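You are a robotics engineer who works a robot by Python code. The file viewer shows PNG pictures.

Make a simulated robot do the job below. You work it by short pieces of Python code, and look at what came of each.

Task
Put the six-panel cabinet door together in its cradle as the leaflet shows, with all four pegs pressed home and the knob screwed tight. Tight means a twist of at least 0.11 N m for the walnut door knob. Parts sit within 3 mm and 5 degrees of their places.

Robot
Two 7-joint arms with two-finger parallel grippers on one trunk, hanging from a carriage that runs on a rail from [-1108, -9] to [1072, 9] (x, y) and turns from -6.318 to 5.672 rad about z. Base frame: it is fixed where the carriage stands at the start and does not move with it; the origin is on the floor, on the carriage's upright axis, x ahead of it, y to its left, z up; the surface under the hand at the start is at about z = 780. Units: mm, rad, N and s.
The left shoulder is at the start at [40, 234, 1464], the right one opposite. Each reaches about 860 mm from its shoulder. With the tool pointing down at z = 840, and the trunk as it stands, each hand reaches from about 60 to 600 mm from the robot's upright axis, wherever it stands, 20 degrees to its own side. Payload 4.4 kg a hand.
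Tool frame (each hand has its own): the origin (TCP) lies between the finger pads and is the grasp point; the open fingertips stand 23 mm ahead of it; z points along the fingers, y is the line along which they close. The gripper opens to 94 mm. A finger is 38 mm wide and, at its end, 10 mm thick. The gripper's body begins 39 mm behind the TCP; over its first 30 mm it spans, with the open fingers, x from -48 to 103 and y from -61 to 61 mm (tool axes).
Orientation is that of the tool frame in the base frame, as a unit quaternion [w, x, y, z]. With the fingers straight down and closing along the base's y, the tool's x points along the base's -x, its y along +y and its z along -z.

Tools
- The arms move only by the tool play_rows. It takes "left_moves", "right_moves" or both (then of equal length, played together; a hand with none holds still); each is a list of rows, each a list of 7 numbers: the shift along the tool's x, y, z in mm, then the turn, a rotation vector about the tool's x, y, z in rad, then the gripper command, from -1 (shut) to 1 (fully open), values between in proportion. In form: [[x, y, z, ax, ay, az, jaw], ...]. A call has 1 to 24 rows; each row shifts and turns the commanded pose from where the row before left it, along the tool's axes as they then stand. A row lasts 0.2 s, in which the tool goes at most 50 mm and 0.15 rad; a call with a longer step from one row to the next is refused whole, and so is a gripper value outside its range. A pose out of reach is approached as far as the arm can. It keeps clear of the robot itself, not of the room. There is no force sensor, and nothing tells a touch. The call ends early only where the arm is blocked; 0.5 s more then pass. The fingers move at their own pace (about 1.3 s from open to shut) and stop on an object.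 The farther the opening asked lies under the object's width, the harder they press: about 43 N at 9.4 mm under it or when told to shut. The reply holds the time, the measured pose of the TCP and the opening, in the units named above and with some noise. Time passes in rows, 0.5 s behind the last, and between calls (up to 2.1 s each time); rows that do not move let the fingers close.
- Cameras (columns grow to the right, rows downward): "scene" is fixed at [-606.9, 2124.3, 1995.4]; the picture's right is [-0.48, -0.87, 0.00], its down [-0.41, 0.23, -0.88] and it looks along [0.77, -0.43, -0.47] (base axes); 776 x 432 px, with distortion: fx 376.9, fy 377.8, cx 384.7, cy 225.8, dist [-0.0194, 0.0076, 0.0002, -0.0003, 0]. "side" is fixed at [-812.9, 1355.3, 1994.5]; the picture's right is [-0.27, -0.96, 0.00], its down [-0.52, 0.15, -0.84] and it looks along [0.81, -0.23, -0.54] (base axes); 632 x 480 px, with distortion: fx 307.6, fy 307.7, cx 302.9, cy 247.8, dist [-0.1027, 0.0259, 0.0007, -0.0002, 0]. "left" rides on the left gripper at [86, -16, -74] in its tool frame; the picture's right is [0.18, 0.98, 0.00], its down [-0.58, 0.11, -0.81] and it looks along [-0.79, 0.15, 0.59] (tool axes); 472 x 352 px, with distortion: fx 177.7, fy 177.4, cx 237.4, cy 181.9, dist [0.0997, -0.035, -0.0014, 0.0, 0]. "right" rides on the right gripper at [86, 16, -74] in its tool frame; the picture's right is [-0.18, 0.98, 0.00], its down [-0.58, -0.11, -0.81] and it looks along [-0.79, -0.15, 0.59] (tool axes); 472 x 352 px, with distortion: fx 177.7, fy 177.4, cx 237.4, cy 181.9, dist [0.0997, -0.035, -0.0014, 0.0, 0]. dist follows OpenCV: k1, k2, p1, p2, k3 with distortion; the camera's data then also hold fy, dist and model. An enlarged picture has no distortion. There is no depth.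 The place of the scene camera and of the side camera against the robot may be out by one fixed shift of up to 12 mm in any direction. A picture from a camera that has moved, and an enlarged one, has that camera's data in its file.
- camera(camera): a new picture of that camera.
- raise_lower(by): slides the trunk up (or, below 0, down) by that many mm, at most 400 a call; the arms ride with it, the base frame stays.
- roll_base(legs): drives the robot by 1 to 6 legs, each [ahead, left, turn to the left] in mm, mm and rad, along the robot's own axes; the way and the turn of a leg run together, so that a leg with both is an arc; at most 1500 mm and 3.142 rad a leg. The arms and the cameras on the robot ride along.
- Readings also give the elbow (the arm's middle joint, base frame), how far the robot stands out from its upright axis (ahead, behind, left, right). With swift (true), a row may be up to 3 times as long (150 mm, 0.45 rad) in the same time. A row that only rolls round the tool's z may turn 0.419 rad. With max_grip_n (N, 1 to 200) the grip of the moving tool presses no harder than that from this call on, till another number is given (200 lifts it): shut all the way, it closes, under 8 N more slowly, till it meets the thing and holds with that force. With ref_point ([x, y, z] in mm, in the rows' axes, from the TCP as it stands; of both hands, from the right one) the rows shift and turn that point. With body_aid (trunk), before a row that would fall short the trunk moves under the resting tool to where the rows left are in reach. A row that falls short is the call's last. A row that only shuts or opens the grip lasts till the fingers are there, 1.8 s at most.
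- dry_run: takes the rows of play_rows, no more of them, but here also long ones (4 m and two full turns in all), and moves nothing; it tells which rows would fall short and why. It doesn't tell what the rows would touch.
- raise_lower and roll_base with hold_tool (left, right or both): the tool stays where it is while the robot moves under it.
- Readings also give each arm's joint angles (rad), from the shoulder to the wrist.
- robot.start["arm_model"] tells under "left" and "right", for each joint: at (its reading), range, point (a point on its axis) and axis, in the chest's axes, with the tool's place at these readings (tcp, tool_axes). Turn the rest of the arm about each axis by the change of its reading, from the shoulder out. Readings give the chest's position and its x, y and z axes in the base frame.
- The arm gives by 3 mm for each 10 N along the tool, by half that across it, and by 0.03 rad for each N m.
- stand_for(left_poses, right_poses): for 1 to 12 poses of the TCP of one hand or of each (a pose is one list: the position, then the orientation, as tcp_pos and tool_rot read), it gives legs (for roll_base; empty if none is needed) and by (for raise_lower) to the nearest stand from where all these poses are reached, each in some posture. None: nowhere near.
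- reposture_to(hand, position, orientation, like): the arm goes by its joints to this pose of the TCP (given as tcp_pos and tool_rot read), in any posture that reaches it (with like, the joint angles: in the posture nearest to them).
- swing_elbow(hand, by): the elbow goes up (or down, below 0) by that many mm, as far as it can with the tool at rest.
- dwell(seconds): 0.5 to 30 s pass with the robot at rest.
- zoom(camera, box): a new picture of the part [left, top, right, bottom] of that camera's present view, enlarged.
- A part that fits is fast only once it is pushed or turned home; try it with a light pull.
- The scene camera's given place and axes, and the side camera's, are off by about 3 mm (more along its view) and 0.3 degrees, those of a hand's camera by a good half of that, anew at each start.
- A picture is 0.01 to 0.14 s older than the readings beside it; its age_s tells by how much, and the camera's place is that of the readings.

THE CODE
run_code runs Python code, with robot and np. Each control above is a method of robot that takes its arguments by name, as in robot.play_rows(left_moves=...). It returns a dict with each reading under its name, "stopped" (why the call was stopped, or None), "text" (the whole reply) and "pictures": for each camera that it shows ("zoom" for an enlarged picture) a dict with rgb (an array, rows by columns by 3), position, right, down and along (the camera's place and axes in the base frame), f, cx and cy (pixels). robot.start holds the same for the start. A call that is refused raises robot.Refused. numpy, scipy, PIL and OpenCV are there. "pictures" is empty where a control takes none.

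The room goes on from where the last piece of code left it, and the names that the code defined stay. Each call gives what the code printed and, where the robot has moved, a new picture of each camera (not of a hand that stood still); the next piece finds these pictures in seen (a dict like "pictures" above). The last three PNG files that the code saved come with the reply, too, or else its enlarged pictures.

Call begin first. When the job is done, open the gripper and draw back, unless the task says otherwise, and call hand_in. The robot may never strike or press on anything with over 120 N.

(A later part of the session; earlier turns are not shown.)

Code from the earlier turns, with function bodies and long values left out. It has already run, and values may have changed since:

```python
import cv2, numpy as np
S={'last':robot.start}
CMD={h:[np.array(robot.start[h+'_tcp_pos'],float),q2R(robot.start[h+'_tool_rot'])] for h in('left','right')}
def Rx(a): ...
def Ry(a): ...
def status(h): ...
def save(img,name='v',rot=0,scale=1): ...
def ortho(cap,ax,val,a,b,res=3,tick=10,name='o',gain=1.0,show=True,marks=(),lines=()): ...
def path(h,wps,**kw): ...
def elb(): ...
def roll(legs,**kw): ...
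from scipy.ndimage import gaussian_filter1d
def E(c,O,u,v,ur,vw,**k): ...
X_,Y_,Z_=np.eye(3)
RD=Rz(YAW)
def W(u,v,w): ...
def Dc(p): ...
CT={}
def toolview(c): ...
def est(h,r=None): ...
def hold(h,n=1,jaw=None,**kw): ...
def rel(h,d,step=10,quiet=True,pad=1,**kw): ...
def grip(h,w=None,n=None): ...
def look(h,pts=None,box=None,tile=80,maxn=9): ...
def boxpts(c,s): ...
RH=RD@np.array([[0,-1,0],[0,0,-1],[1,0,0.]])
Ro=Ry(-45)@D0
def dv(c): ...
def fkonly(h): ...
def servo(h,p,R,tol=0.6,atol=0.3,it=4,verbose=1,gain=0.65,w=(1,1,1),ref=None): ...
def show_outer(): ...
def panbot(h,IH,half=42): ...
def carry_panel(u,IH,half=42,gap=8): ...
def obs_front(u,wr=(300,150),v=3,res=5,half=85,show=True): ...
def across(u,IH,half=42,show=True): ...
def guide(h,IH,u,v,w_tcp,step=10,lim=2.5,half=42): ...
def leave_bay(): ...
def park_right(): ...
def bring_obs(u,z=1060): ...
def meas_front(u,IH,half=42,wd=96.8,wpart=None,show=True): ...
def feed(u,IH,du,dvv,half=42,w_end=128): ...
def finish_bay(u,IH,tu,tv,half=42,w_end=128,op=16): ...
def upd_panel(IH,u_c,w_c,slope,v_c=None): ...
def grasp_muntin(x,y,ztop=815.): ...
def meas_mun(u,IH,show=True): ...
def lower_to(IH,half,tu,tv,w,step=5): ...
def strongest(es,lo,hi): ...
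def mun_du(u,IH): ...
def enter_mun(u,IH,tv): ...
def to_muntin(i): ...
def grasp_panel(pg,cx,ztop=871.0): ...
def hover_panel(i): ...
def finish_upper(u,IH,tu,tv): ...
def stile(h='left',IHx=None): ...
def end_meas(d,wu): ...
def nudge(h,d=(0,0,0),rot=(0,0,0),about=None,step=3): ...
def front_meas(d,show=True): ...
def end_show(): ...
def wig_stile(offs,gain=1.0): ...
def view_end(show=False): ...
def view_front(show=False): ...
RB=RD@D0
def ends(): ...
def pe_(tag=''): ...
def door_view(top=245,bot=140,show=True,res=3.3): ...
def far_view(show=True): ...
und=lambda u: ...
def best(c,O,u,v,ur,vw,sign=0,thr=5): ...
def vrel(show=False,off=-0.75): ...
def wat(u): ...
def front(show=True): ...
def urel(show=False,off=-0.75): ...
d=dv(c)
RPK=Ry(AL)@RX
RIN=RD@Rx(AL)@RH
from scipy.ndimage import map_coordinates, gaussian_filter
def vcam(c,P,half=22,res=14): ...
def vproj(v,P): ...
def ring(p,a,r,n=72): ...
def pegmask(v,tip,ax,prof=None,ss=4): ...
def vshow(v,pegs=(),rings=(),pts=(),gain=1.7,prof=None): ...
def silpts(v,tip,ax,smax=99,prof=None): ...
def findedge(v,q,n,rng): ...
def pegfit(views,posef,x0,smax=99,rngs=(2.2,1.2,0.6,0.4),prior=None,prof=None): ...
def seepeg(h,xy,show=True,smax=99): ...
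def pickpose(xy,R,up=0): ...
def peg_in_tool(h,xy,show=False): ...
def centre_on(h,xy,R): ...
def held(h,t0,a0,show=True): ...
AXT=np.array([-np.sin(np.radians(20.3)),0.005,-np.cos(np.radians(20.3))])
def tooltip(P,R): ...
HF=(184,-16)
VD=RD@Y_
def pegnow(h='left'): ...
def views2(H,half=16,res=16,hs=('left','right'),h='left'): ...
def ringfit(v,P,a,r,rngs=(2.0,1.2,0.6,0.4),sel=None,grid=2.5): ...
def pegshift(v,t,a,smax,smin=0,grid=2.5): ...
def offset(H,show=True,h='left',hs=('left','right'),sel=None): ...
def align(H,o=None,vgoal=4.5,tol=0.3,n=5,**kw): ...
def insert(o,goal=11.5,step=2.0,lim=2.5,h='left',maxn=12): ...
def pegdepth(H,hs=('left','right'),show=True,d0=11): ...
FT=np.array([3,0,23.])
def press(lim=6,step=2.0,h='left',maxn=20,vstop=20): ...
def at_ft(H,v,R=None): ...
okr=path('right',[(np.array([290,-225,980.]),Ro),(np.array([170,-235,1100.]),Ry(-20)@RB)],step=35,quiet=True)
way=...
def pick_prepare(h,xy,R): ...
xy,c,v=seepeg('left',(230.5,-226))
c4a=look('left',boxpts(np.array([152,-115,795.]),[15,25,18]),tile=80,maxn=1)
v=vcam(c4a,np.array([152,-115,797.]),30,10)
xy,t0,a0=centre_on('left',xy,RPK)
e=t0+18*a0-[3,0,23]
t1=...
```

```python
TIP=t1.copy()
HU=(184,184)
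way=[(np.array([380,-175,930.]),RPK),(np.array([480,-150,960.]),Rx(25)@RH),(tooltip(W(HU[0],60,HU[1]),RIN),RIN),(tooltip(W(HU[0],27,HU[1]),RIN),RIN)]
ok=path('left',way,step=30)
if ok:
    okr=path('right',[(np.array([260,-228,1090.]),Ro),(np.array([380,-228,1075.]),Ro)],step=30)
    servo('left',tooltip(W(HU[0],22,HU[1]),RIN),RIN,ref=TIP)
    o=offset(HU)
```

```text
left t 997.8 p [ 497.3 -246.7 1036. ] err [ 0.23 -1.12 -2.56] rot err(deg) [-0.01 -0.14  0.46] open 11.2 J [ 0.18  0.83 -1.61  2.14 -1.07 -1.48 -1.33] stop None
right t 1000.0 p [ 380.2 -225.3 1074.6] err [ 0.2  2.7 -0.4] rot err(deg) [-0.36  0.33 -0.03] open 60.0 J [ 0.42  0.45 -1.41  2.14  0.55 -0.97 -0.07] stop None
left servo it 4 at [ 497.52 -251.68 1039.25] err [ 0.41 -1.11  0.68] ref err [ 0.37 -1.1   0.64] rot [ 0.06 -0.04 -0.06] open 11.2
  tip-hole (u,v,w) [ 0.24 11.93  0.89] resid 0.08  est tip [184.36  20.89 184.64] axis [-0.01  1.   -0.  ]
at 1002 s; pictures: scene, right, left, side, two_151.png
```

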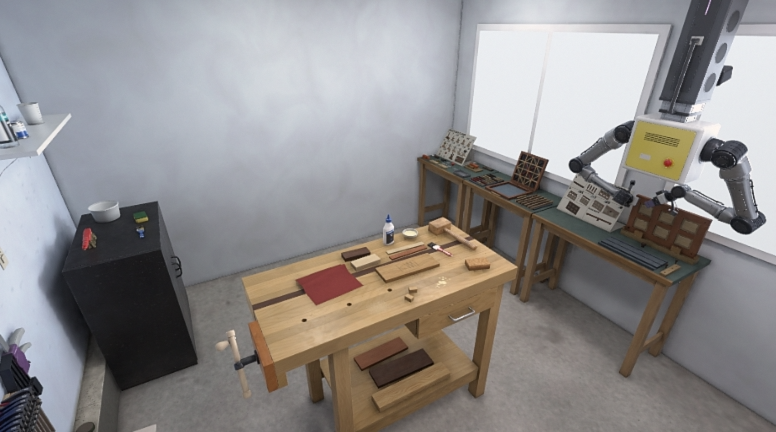

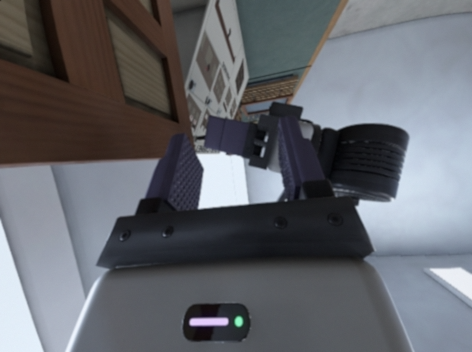

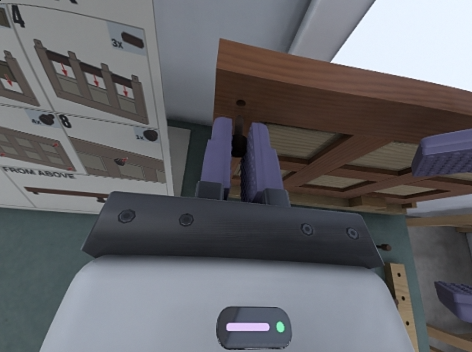

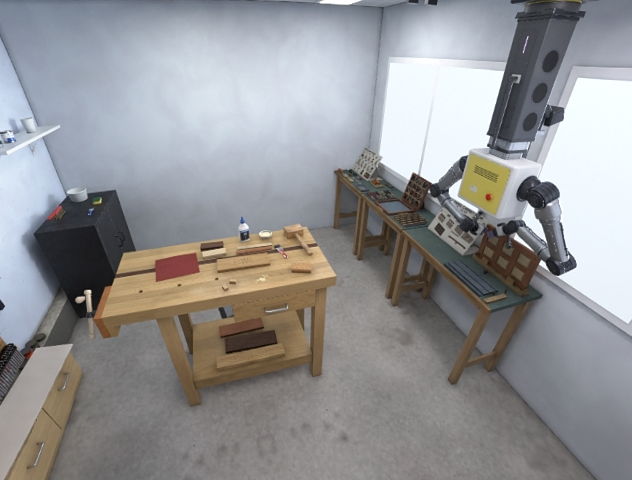

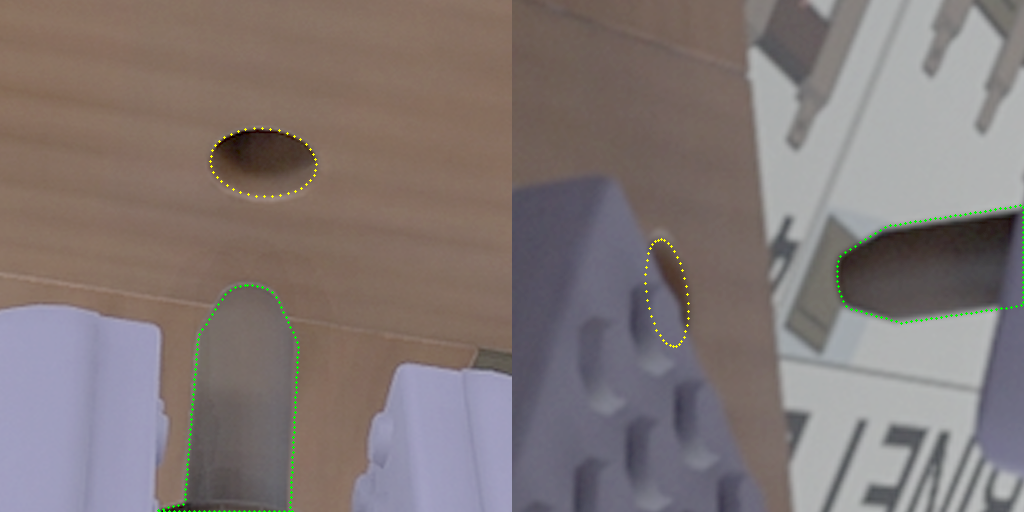

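```python
grip('right',94)
rel('right',(0,0,15),step=15)
o=offset(HU)
nudge('left',RD@np.array([-0.6*o[0],-(o[1]-5),-0.6*o[2]]))
o=align(HU,None,vgoal=5,tol=0.55,n=4)
o=offset(HU)
if max(abs(o[0]),abs(o[2]))<1.0:
    dep,lag=insert(o,goal=11.0,lim=2.5)
    vs,P,t,a=views2(HU,half=20)
    save(np.hstack([vshow(v,[],[(P,VD,3.4)],gain=2) for v in vs]),'two')
```

```text
right opening 93.8
  tip-hole (u,v,w) [ 0.3  11.98  0.98] resid 0.01  est tip [184.31  22.14 185.04] axis [-0.01  1.   -0.  ]
  tip-hole (u,v,w) [1.34 5.18 0.13] resid 0.08  est tip [185.    16.03 184.08] axis [-0.01  1.   -0.  ]
  tip-hole (u,v,w) [-0.51  4.91  0.12] resid 0.00  est tip [183.63  15.34 184.05] axis [-0.01  1.   -0.  ]
  tip-hole (u,v,w) [-0.55  4.92  0.18] resid 0.02  est tip [183.63  15.34 184.05] axis [-0.01  1.   -0.  ]
   depth -3.7 lateral [-1.05  0.5 ] lag [-0.55  0.79  0.31]
   depth -1.1 lateral [-1.22  0.62] lag [-0.73  0.18  0.44]
   depth 0.5 lateral [-1.47  0.24] lag [-0.95  0.54  0.1 ]
   depth 3.4 lateral [-1.05  0.1 ] lag [-0.54 -0.34 -0.06]
   depth 5.3 lateral [-0.82  0.13] lag [-0.38 -0.22 -0.07]
   depth 6.0 lateral [-1.18  0.78] lag [-0.61  1.04  0.58]
   depth 8.6 lateral [-0.78  0.07] lag [-0.22  0.47 -0.13]
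   depth 10.2 lateral [-1.07  0.24] lag [-0.51  0.85  0.08]
   depth 10.9 lateral [-0.94  0.34] lag [-0.38  1.19  0.18]
at 1011 s; pictures: scene, right, left, side, two_152.png, two_153.png, two_154.png
```

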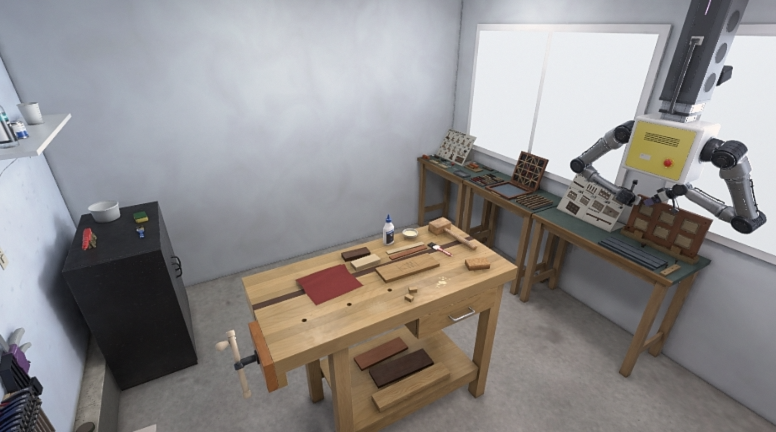

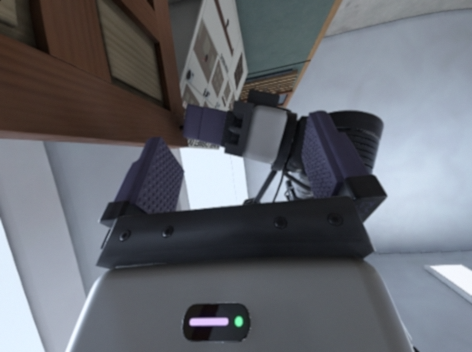

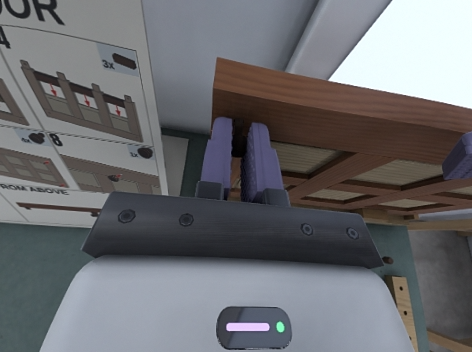

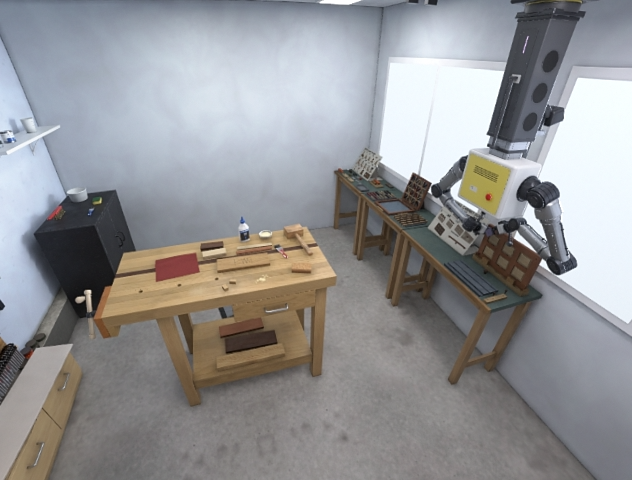

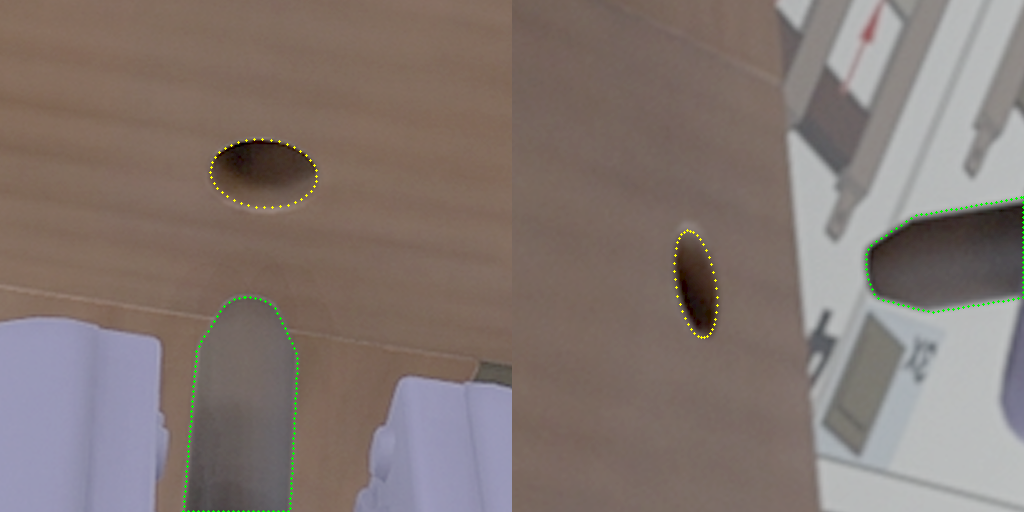

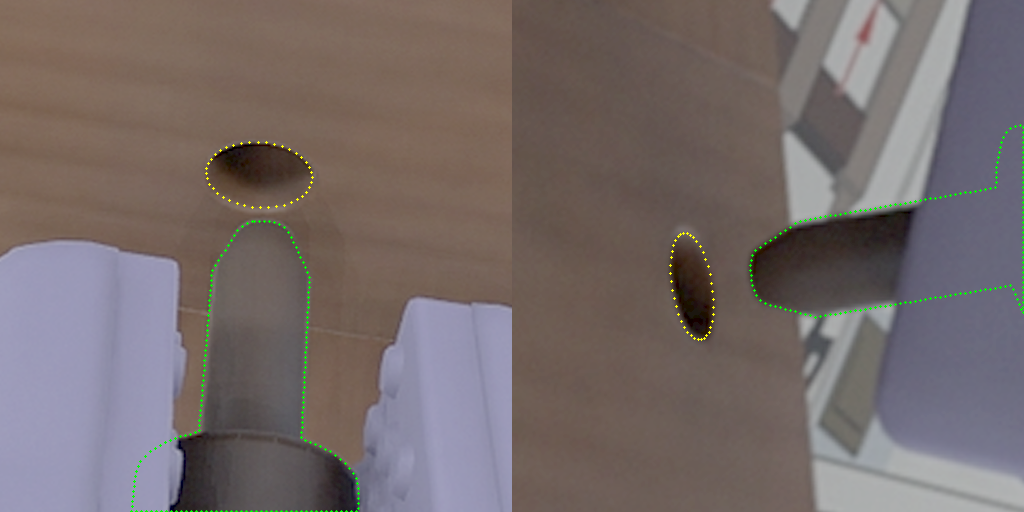

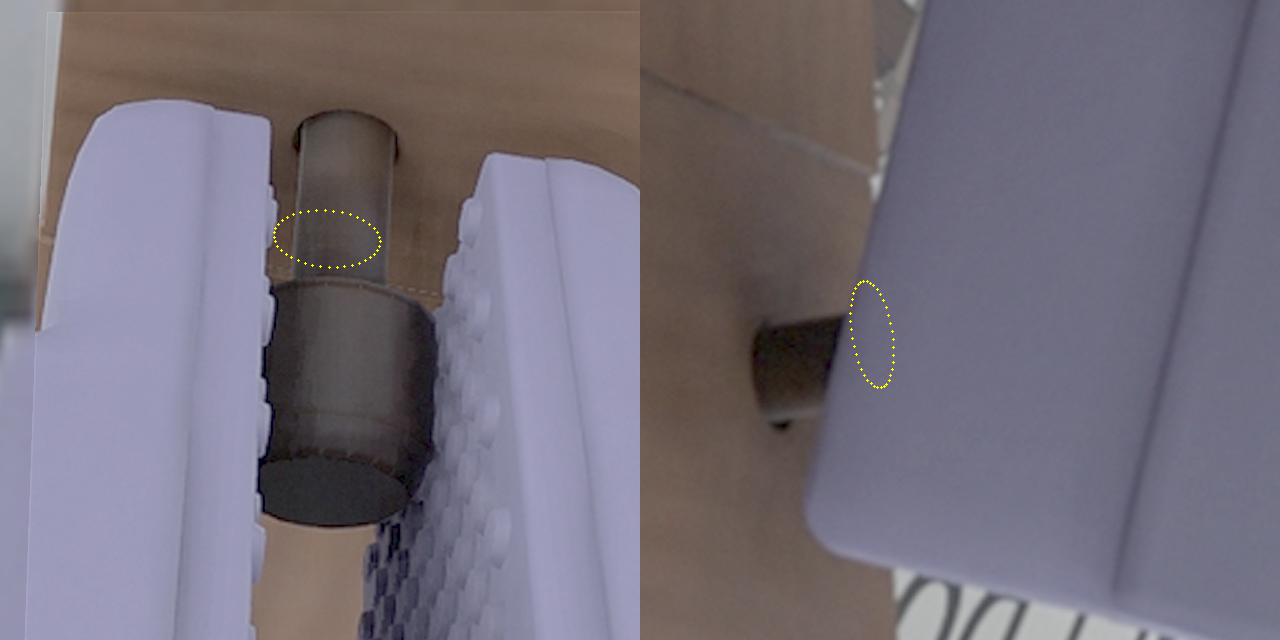

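```python
grip('right',50)
okr=path('right',[(np.array([370,-240,1112.]),Ry(-30)@RB),(W(65,-6,258),RB)],step=25)
servo('right',W(65,-6,250),RB)
c=look('right',boxpts(W(65,-6,208),[40,20,5]),tile=100,maxn=2);d=dv(c)
ortho(d,2,208,(0,140),(-30,25),res=6,gain=1.6)
print(E(d,[40,0,208],Y_,X_,(-25,15),8,thr=8))
```

```text
right opening 50.0
right t 1014.5 p [ 379.4 -319.4 1109.9] err [0.   0.15 1.4 ] rot err(deg) [-0.11 -0.23  0.32] open 50.0 J [ 0.82  0.14 -1.45  1.89  0.85 -1.78  0.05] stop None
Traceback (most recent call last):
  File "code141", line 3, in <module>
    servo('right',W(65,-6,250),RB)
    ~~~~~^^^^^^^^^^^^^^^^^^^^^^^^^
  File "code48", line 9, in servo
    assert np.linalg.norm(e)<8 and np.linalg.norm(a)<3,(e,a)
           ^^^^^^^^^^^^^^^^^^^^^^^^^^^^^^^^^^^^^^^^^^^
AssertionError: (array([-1.05,  1.09, 10.93]), array([-0.12, -0.19,  0.27]))
at 1014 s; pictures: scene, right, side
```

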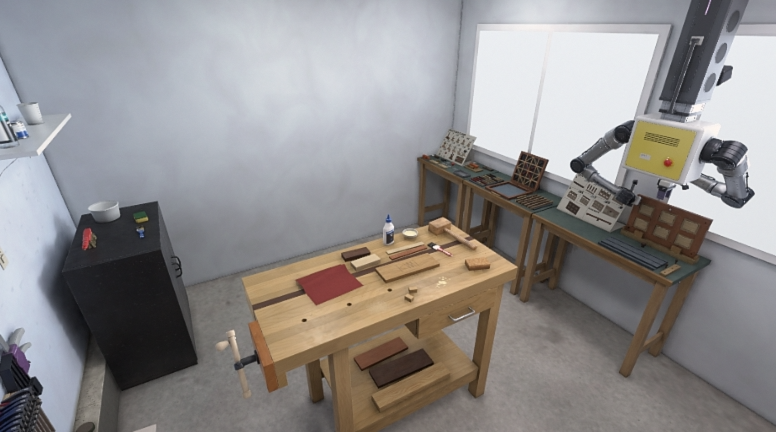

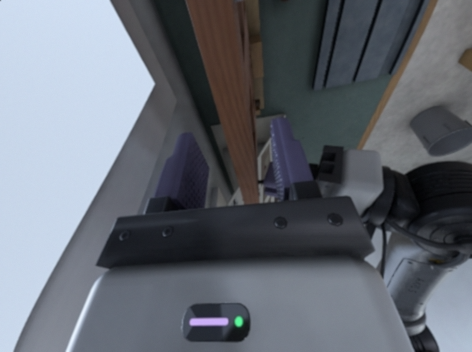

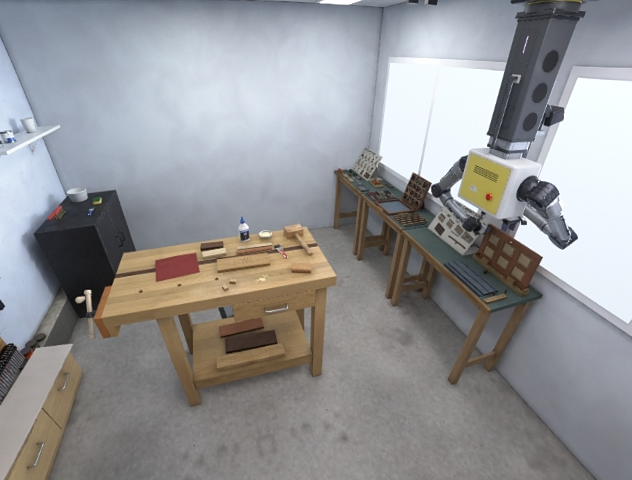

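```python
def stile_v(u,h='right',show=False):
    c=look(h,boxpts(W(u,-3,208),[25,20,3]),tile=80,maxn=2);d=dv(c)
    if show: ortho(d,2,208,(u-50,u+90),(-30,25),res=6,gain=1.6)
    print(E(d,[u,0,208],Y_,X_,(-25,18),8,thr=8));return d
d=stile_v(55,show=True)
```

```text
-17.22(64) 4.39(10) 7.58(-26) 8.38(-25) 10.11(57) 10.81(-48) 11.46(34) 12.17(-43) 16.07(16)
at 1014 s; pictures: o_155.png
```

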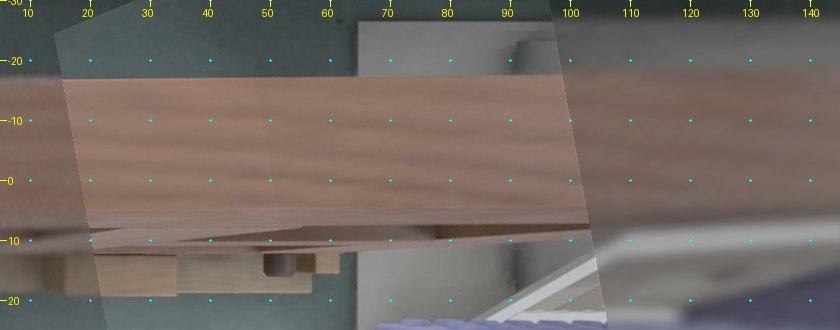

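```python
path('right',[(W(65,-6.2,208),RB)],step=12,quiet=True);servo('right',W(65,-6.2,208),RB)
grip('right',n=200)
def gap(H,h='left',show=False):
    """depth of held peg from where the hole rim shows on the shank"""
    pe,Re=est(h);t,a=pe+Re@TIP,Re@AXT
    c=look(h,boxpts(t+10*a,[8,14,8]),tile=80,maxn=1);tv=toolview(c);v=vcam(tv,TIP+12*AXT,16,16)
    up=np.cross([0,1,0],AXT);up*=np.sign(up[0])
    s=np.arange(0.5,17,0.05);col=np.zeros((len(s),3))
    for ph in (-0.35,-0.15,0,0.15,0.35):
        q=vproj(v,TIP+s[:,None]*AXT+3.2*(np.cos(ph)*up+np.sin(ph)*Y_))
        col+=np.stack([map_coordinates(v['img'][...,k].astype(float),[q[:,1],q[:,0]],order=1) for k in range(3)],-1)/5
    g=gaussian_filter1d(col[:,0],4,order=1);dep=s[g.argmin()]
    if show: save(vshow(v,[(TIP,AXT)],[(TIP+dep*AXT,AXT,3.3)],gain=2),'gap')
    return dep
l0=RD.T@(est('left')[0]-CMD['left'][0]);r0=RD.T@(est('right')[0]-CMD['right'][0])
def both(tag=''):
    print(' ',tag,'depth %.1f'%gap(HU),'tip',Dc(pegnow()[0]),'left lag',RD.T@(est('left')[0]-CMD['left'][0])-l0,'right',Dc(est('right')[0]),'lag',RD.T@(est('right')[0]-CMD['right'][0])-r0)
both()
for i in range(3):
    nudge('right',VD*2.0);both()
gap(HU,show=True)
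```

```text
right servo it 4 at [ 378.14 -319.68 1058.09] err [-1.26  0.06 -0.41] ref err [-1.26  0.06 -0.41] rot [-0.1  -0.23  0.21] open 50.0
right opening 21.5
   depth 4.3 tip [183.26   0.   183.91] left lag [0. 0. 0.] right [ 63.92  -6.39 208.12] lag [0. 0. 0.]
   depth 4.6 tip [183.04   0.43 184.48] left lag [-0.22  0.43  0.54] right [ 64.09  -4.05 208.31] lag [0.17 0.34 0.19]
   depth 5.3 tip [183.37   0.28 184.61] left lag [0.11 0.28 0.67] right [ 63.95  -2.9  207.7 ] lag [ 0.03 -0.5  -0.42]
   depth 5.8 tip [183.58   0.65 184.5 ] left lag [0.14 0.65 0.59] right [ 64.01  -1.19 208.02] lag [ 0.09 -0.8  -0.1 ]
at 1021 s; pictures: scene, right, side, gap_156.png
```

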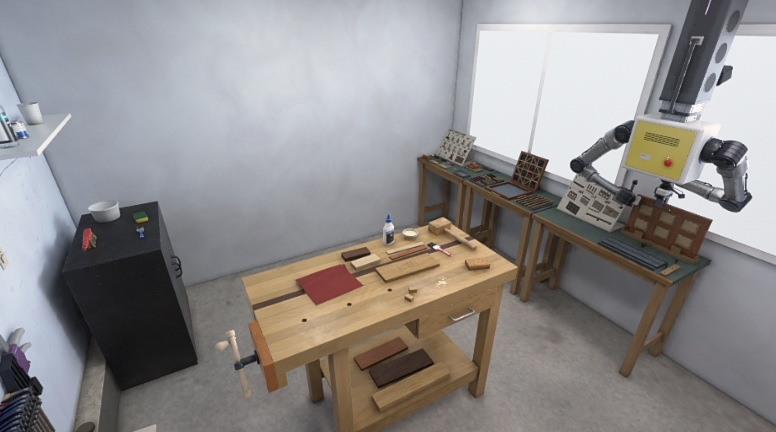

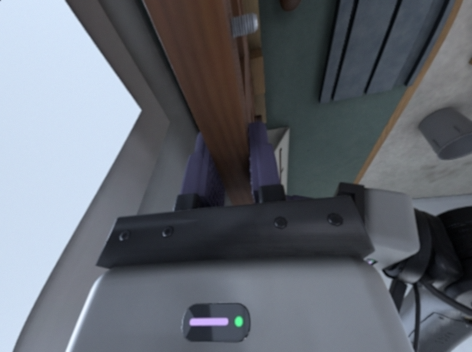

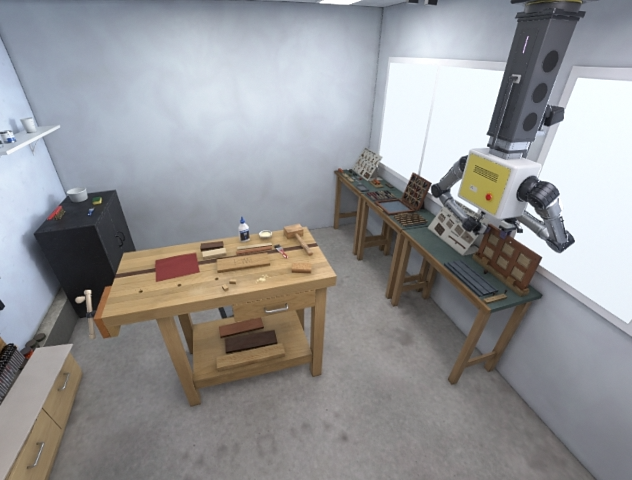

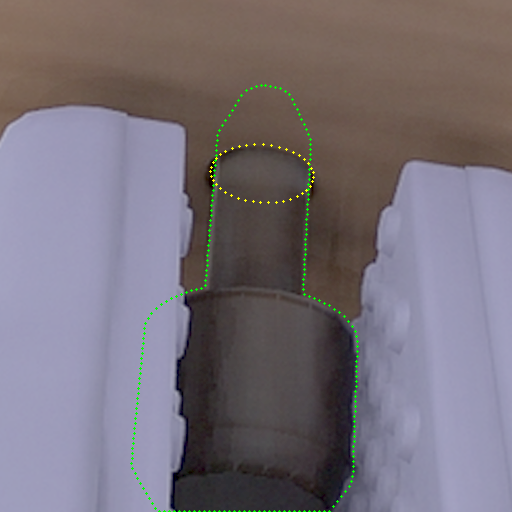

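```python
nudge('left',RD@np.array([0.8,0,0.2]));both('side')
nudge('right',VD*1.0,rot=(0,0,0.4));both('right')
for i in range(4):
    nudge('left',-VD*1.5);both('push')
    if gap(HU)>10.3 or (RD.T@(est('left')[0]-CMD['left'][0])-l0)[1]>3.5: break
gap(HU,show=True)
```

```text
side depth 5.9 tip [183.5    0.63 184.76] left lag [-0.71  0.63  0.6 ] right [ 63.98  -1.06 207.86] lag [ 0.06 -0.67 -0.26]
  right depth 6.3 tip [182.58   0.78 185.08] left lag [-1.64  0.78  0.92] right [ 63.98  -0.85 208.01] lag [ 0.06 -1.45 -0.11]
  push depth 9.1 tip [182.84  -0.56 184.63] left lag [-1.2   0.94  0.55] right [ 64.15  -0.38 208.39] lag [ 0.23 -0.99  0.27]
  push depth 10.6 tip [183.26  -1.93 184.6 ] left lag [-0.84  1.07  0.5 ] right [ 64.35  -0.26 207.99] lag [ 0.43 -0.86 -0.13]
at 1024 s; pictures: scene, side, gap_157.png
```

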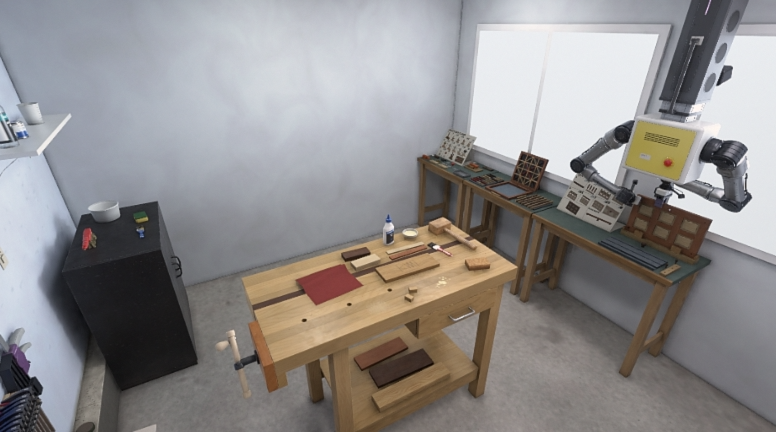

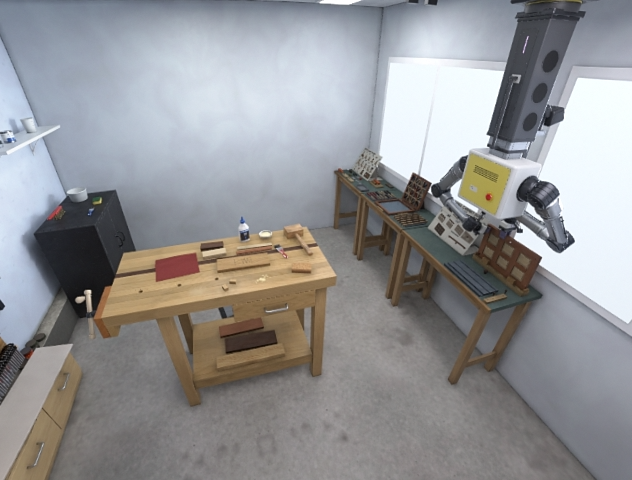

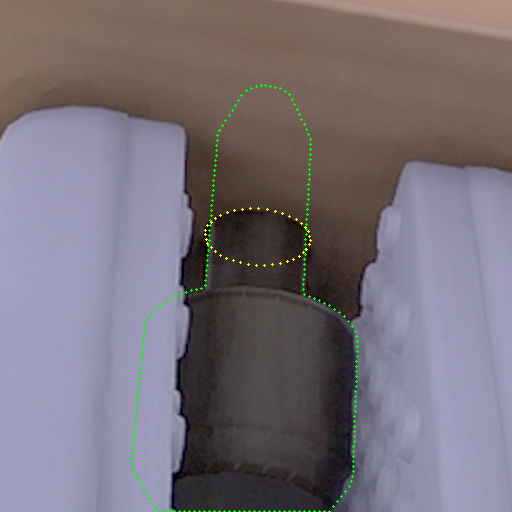

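```python
nudge('left',-VD*1.2);both('push')
grip('left',19);rel('left',VD*22,step=6);rel('left',np.array([10,75,-10]),step=25)
nudge('right',-VD*0.8,rot=(0,0,-0.4))
grip('right',64)
path('right',[(W(65,7,212),RB),(W(120,7,200),RB)],step=15,quiet=True)
d=stile_v(110,show=True)
vs=pegdepth(HU,d0=11.5)
```

```text
push depth 10.7 tip [182.94  -2.94 185.04] left lag [-1.11  1.27  0.87] right [ 64.18  -0.68 207.69] lag [ 0.26 -1.28 -0.43]
left opening 19.3
right opening 63.6
-19.01(-10) -16.54(-18) -15.16(10) -14.33(-11) -13.10(19) -11.34(14) -10.36(-49) 12.88(8) 17.13(-32) 17.71(13)
at 1032 s; pictures: scene, right, left, side, o_158.png, dep_159.png
```

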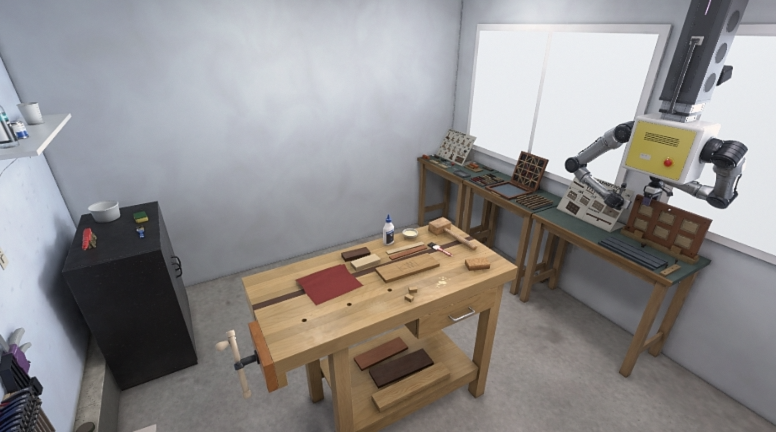

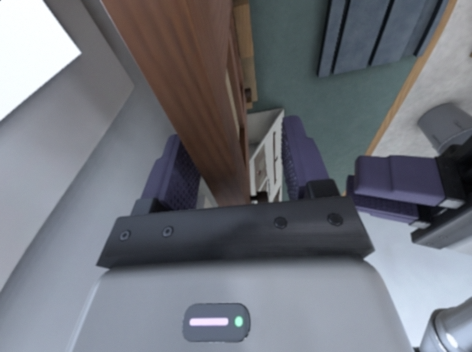

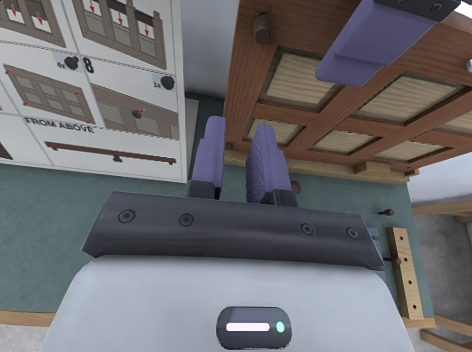

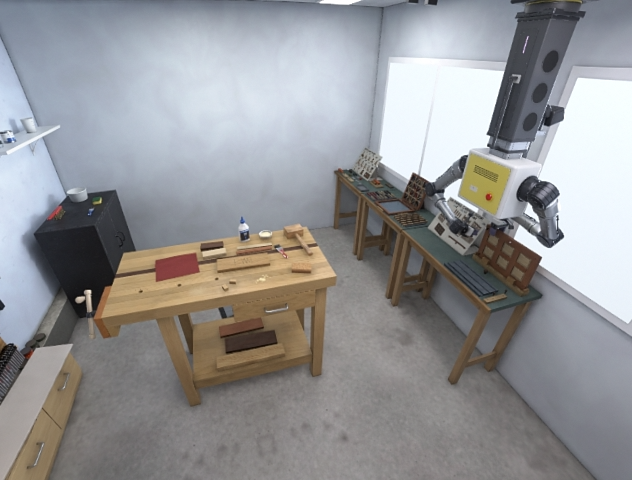

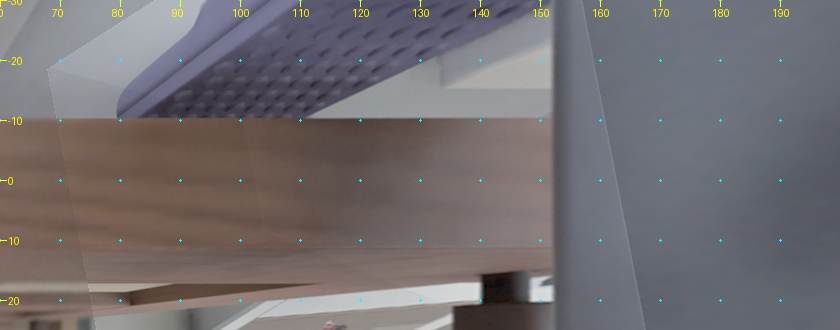

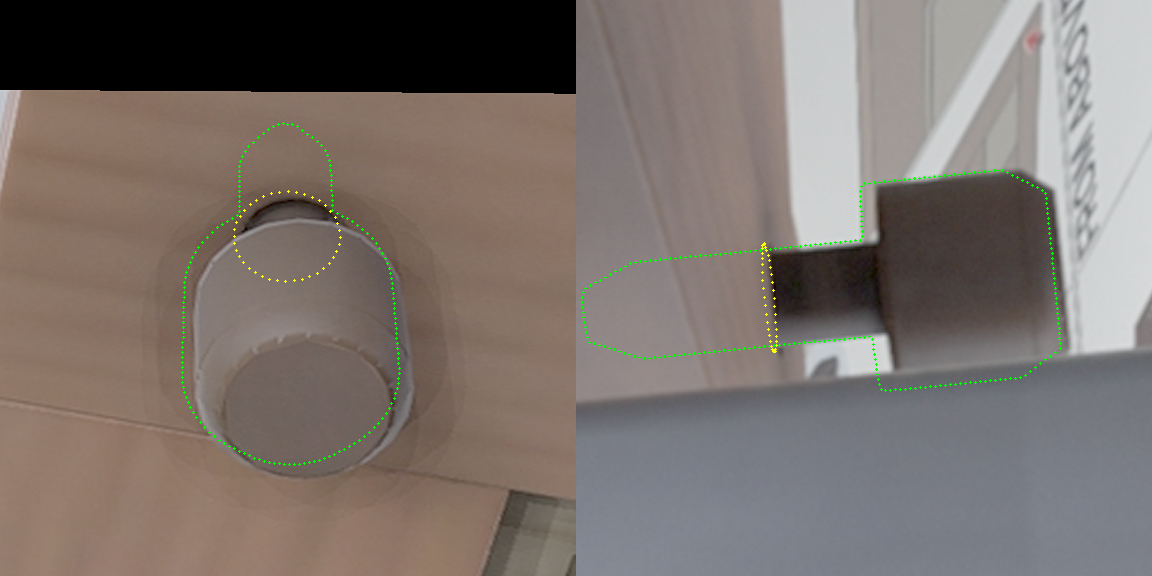

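```python
ok=path('right',[(W(184,8.5,194),RB)],step=15)
servo('right',W(184,8.5,194),RB)
grip('right',43)
vs=pegdepth(HU,hs=('right',),d0=None)
grip('right');hold('right',4);print(S['last']['right_opening'],Dc(est('right')[0]))
vs=pegdepth(HU,hs=('right',),d0=None)
```

```text
right t 1033.8 p [ 497.4 -301.5 1045.1] err [-0.87  2.54  0.6 ] rot err(deg) [ 0.12 -0.11 -0.03] open 63.6 J [ 0.74 -0.17 -1.53  1.44  0.73 -1.63  0.  ] stop None
right servo it 1 at [ 498.3  -303.84 1044.95] err [0.02 0.2  0.45] ref err [0.02 0.2  0.45] rot [ 0.07 -0.09 -0.07] open 63.6
right opening 43.0
right opening 31.4
31.4 [184.09   9.   194.54]
at 1044 s; pictures: scene, right, side, dep_160.png, dep_161.png
```

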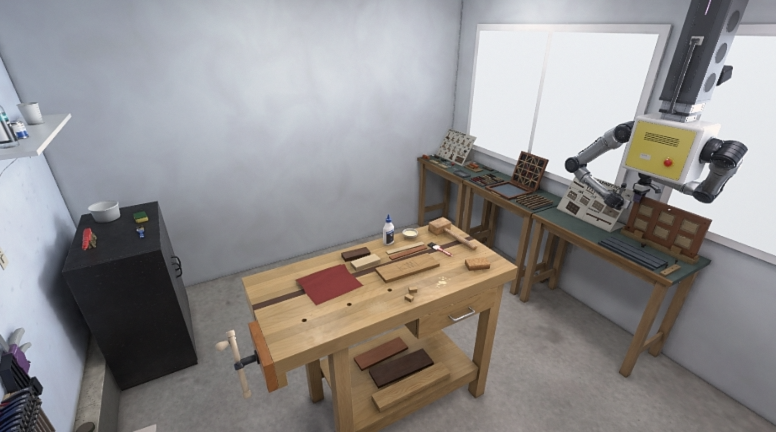

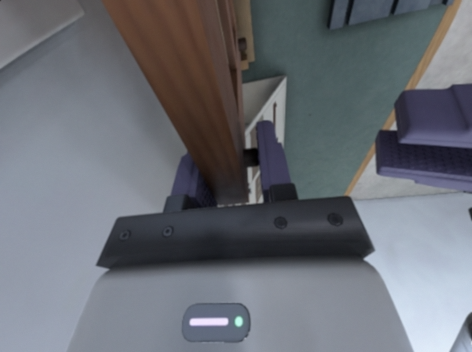

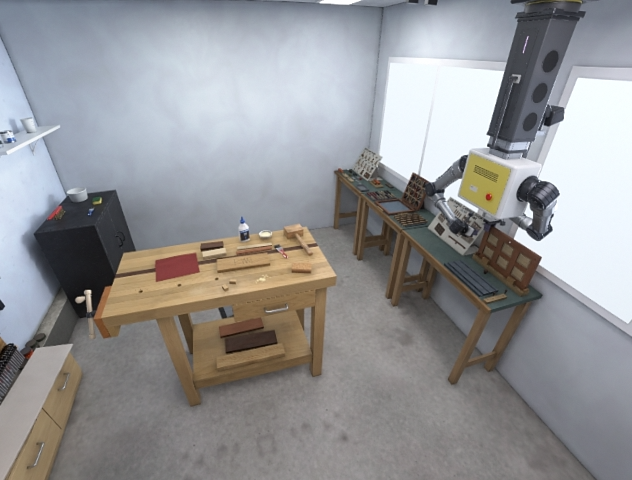

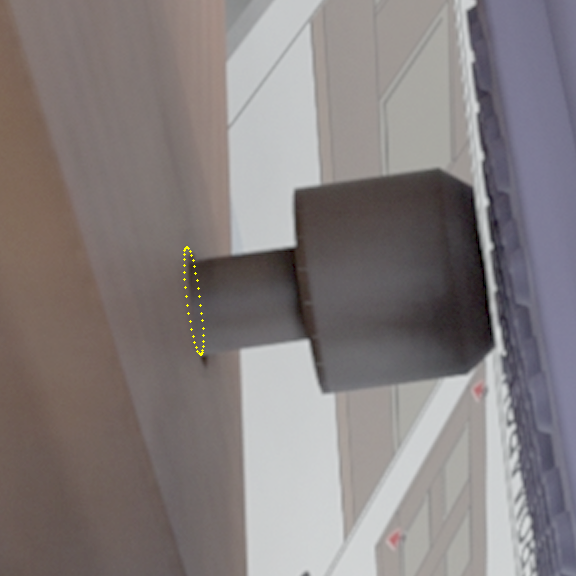

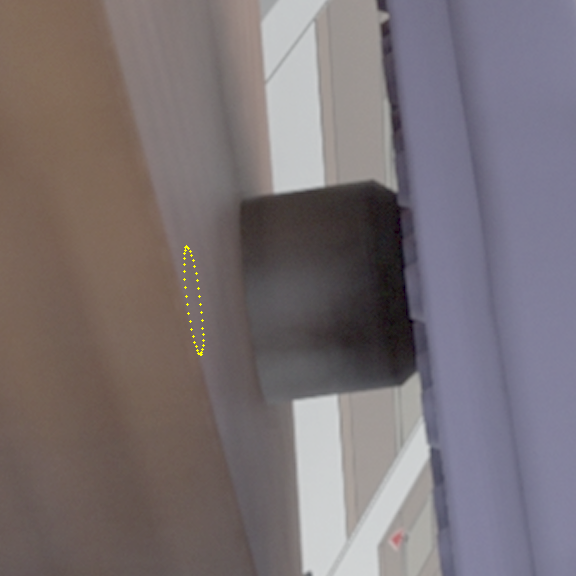

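```python
nudge('right',-VD*3.6);print(Dc(est('right')[0]))
grip('right',52)
path('right',[(W(150,5,206),RB),(W(80,0,208),RB)],step=15,quiet=True);servo('right',W(80,0,208),RB)
grip('right')
def pulltest(H,h='left'):
    grip(h,18,n=200)
    path(h,[(at_ft(H,40),RIN)],step=20,quiet=True);servo(h,at_ft(H,38),RIN,ref=FT)
    P=W(H[0],11,H[1]);c=look(h,boxpts(P+8*VD,[8,14,8]),tile=80,maxn=1);pe,Re=c['tcp'];c['pos']=pe+Re@CT[h][0];c['R']=Re@CT[h][1]
    v=vcam(c,P+6*VD,18,16);Pt=ringfit(v,P+11.3*VD,VD,4.9,grid=3.5)
    dd=Dc(Pt)-Dc(P+11.3*VD);print('  head top seen off by',dd)
    return v,Pt,dd
v,Pt,dd=pulltest(HU)
save(vshow(v,[],[(Pt,VD,4.9)],gain=2),'pt')
```

```text
[183.9    5.14 193.67]
right opening 51.7
right servo it 1 at [ 394.44 -312.98 1058.63] err [0.09 0.44 0.13] ref err [0.09 0.44 0.13] rot [ 0.1  -0.11 -0.07] open 51.7
right opening 21.7
left opening 18.4
left servo it 2 at [ 497.8  -251.48 1040.16] err [0.17 0.42 0.62] ref err [0.12 0.44 0.55] rot [ 0.18  0.02 -0.12] open 18.4
  head top seen off by [ 0.36 -0.43  0.28]
at 1056 s; pictures: scene, right, left, side, pt_162.png
```

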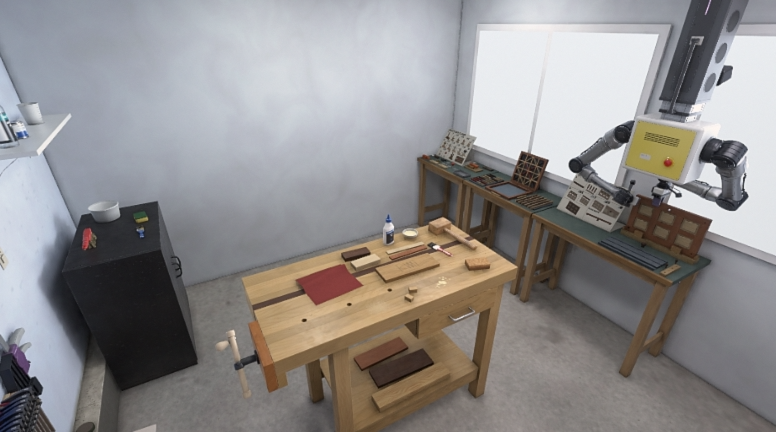

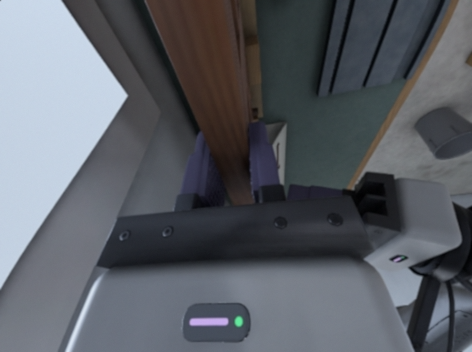

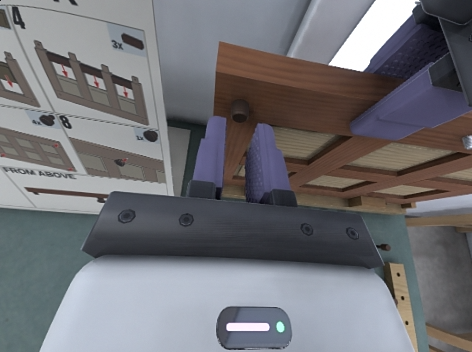

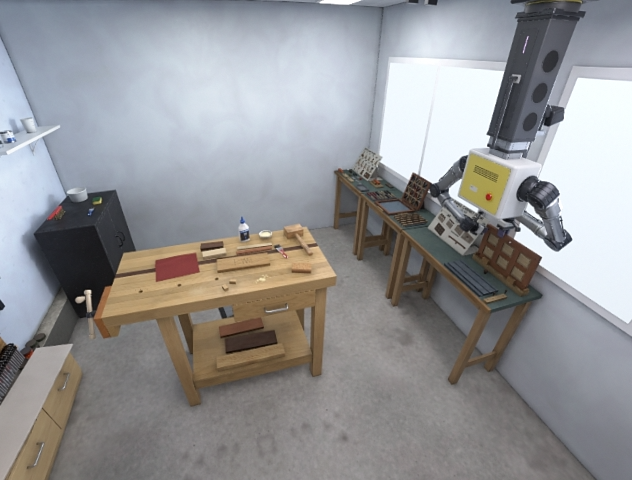

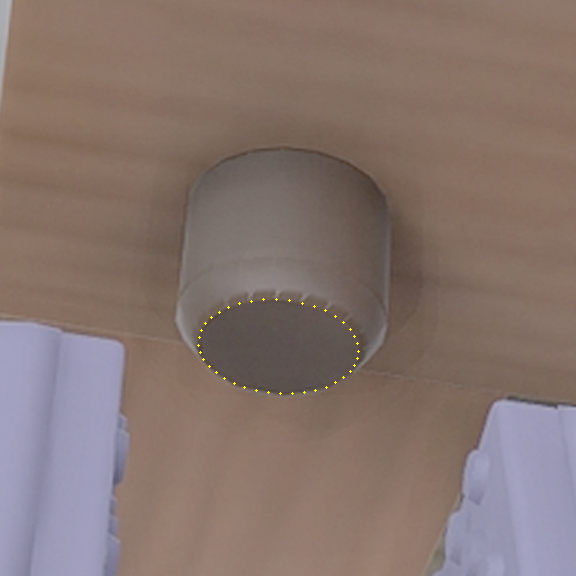

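```python
def pull2(H,dd,h='left',v0=16.0):
    path(h,[(at_ft((H[0]+dd[0],H[1]),v0)+CMD[h][0]-est(h)[0],CMD[h][1])],step=6,quiet=True)
    pe,Re=est(h);print(Dc(pe+Re@FT));grip(h,n=4)
    for i in range(7):
        nudge(h,VD*2.0);pe,Re=est(h);print('  ',Dc(pe+Re@FT),'open',S['last'][h+'_opening'])
        if S['last'][h+'_opening']<6: break
    grip(h,18,n=200);rel(h,VD*25,step=8)
pull2(HU,dd,v0=15.5)
rel('left',np.array([0,60,-10]),step=25)
grip('right',60)
path('right',[(W(80,6,212),RB),(W(150,8,215),RB)],step=15,quiet=True)
vs=pegdepth(HU,hs=('right',),d0=None)
```

```text
[184.27  15.81 183.43]
left opening 11.9
   [183.62  16.83 184.  ] open 12.0
   [183.5   18.06 183.67] open 12.0
   [183.54  19.4  183.69] open 12.0
   [183.12  24.09 183.78] open 0.0
left opening 18.5
right opening 59.9
at 1070 s; pictures: scene, right, left, side, dep_163.png
```

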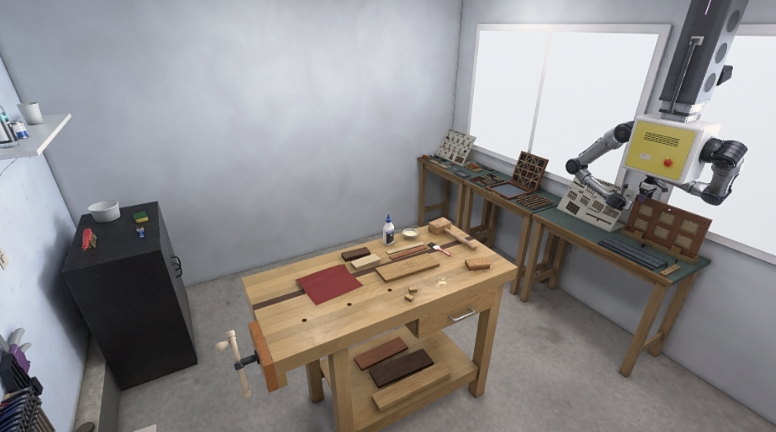

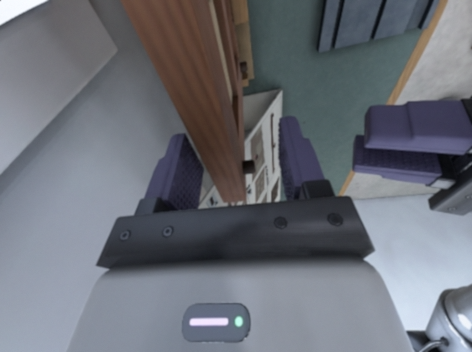

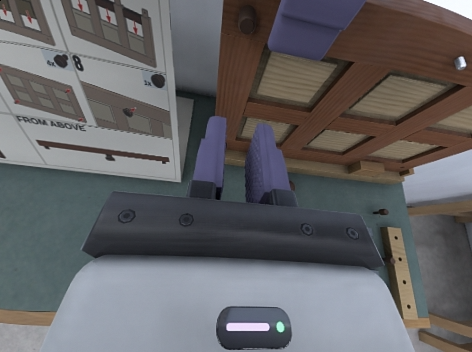

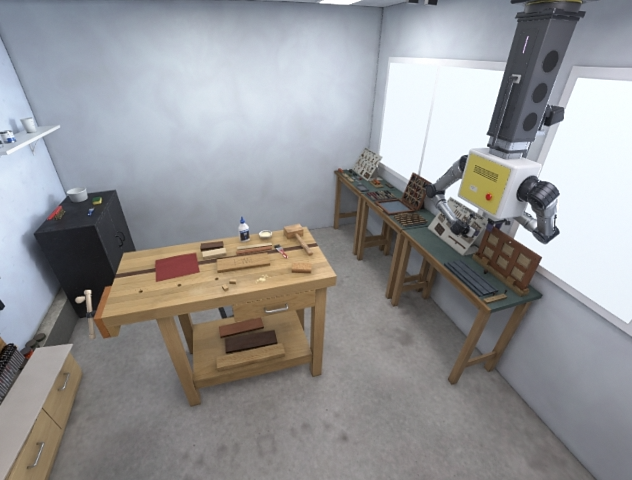

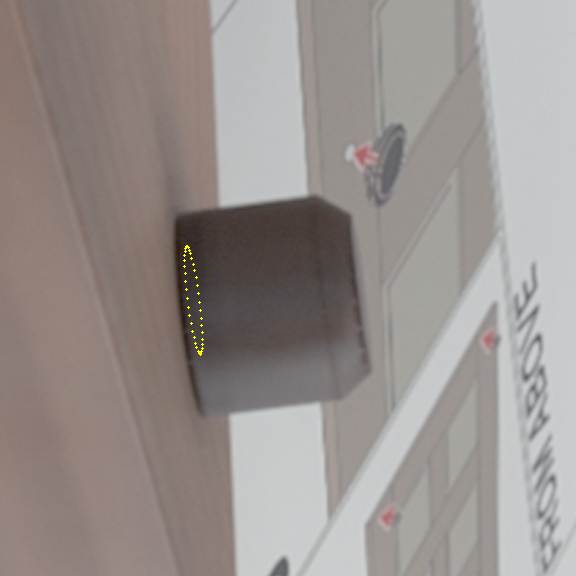

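```python
ok=path('right',[(W(150,8,258),RB),(np.array([300,-235,1108.]),RB),(np.array([170,-235,1100.]),Ry(-20)@RB)],step=35,quiet=True)
if ok:
    roll([[0,-368,0]]);elb();status('left');status('right')
```

```text
None [-57.9, -2.2, -1.561]
elbows [426.6, -56.0, 1201.3] [-573.2, -208.2, 1293.5] out [293.0, 94.0, 560.0, 584.0] chest [-60.1, -1.2, 1477.7] trunk [-695.0, 75.0]
elbows [426.6, -56.0, 1201.3] [-573.2, -208.2, 1293.5] out [293.0, 94.0, 560.0, 584.0] chest [-60.1, -1.2, 1477.7] trunk [-695.0, 75.0]
left t 1075.2 p [ 130.3 -185.9 1029.4] err [0. 0. 0.] rot err(deg) [0. 0. 0.] open 18.5 J [ 0.08  0.83 -1.69  2.13 -1.22 -1.55 -1.29] stop None
right t 1075.2 p [-197.2 -234.8 1101.5] err [0. 0. 0.] rot err(deg) [0. 0. 0.] open 59.9 J [ 0.72  0.94 -1.59  2.45  0.72 -1.18 -0.02] stop None
at 1075 s; pictures: scene, right, left, side
```

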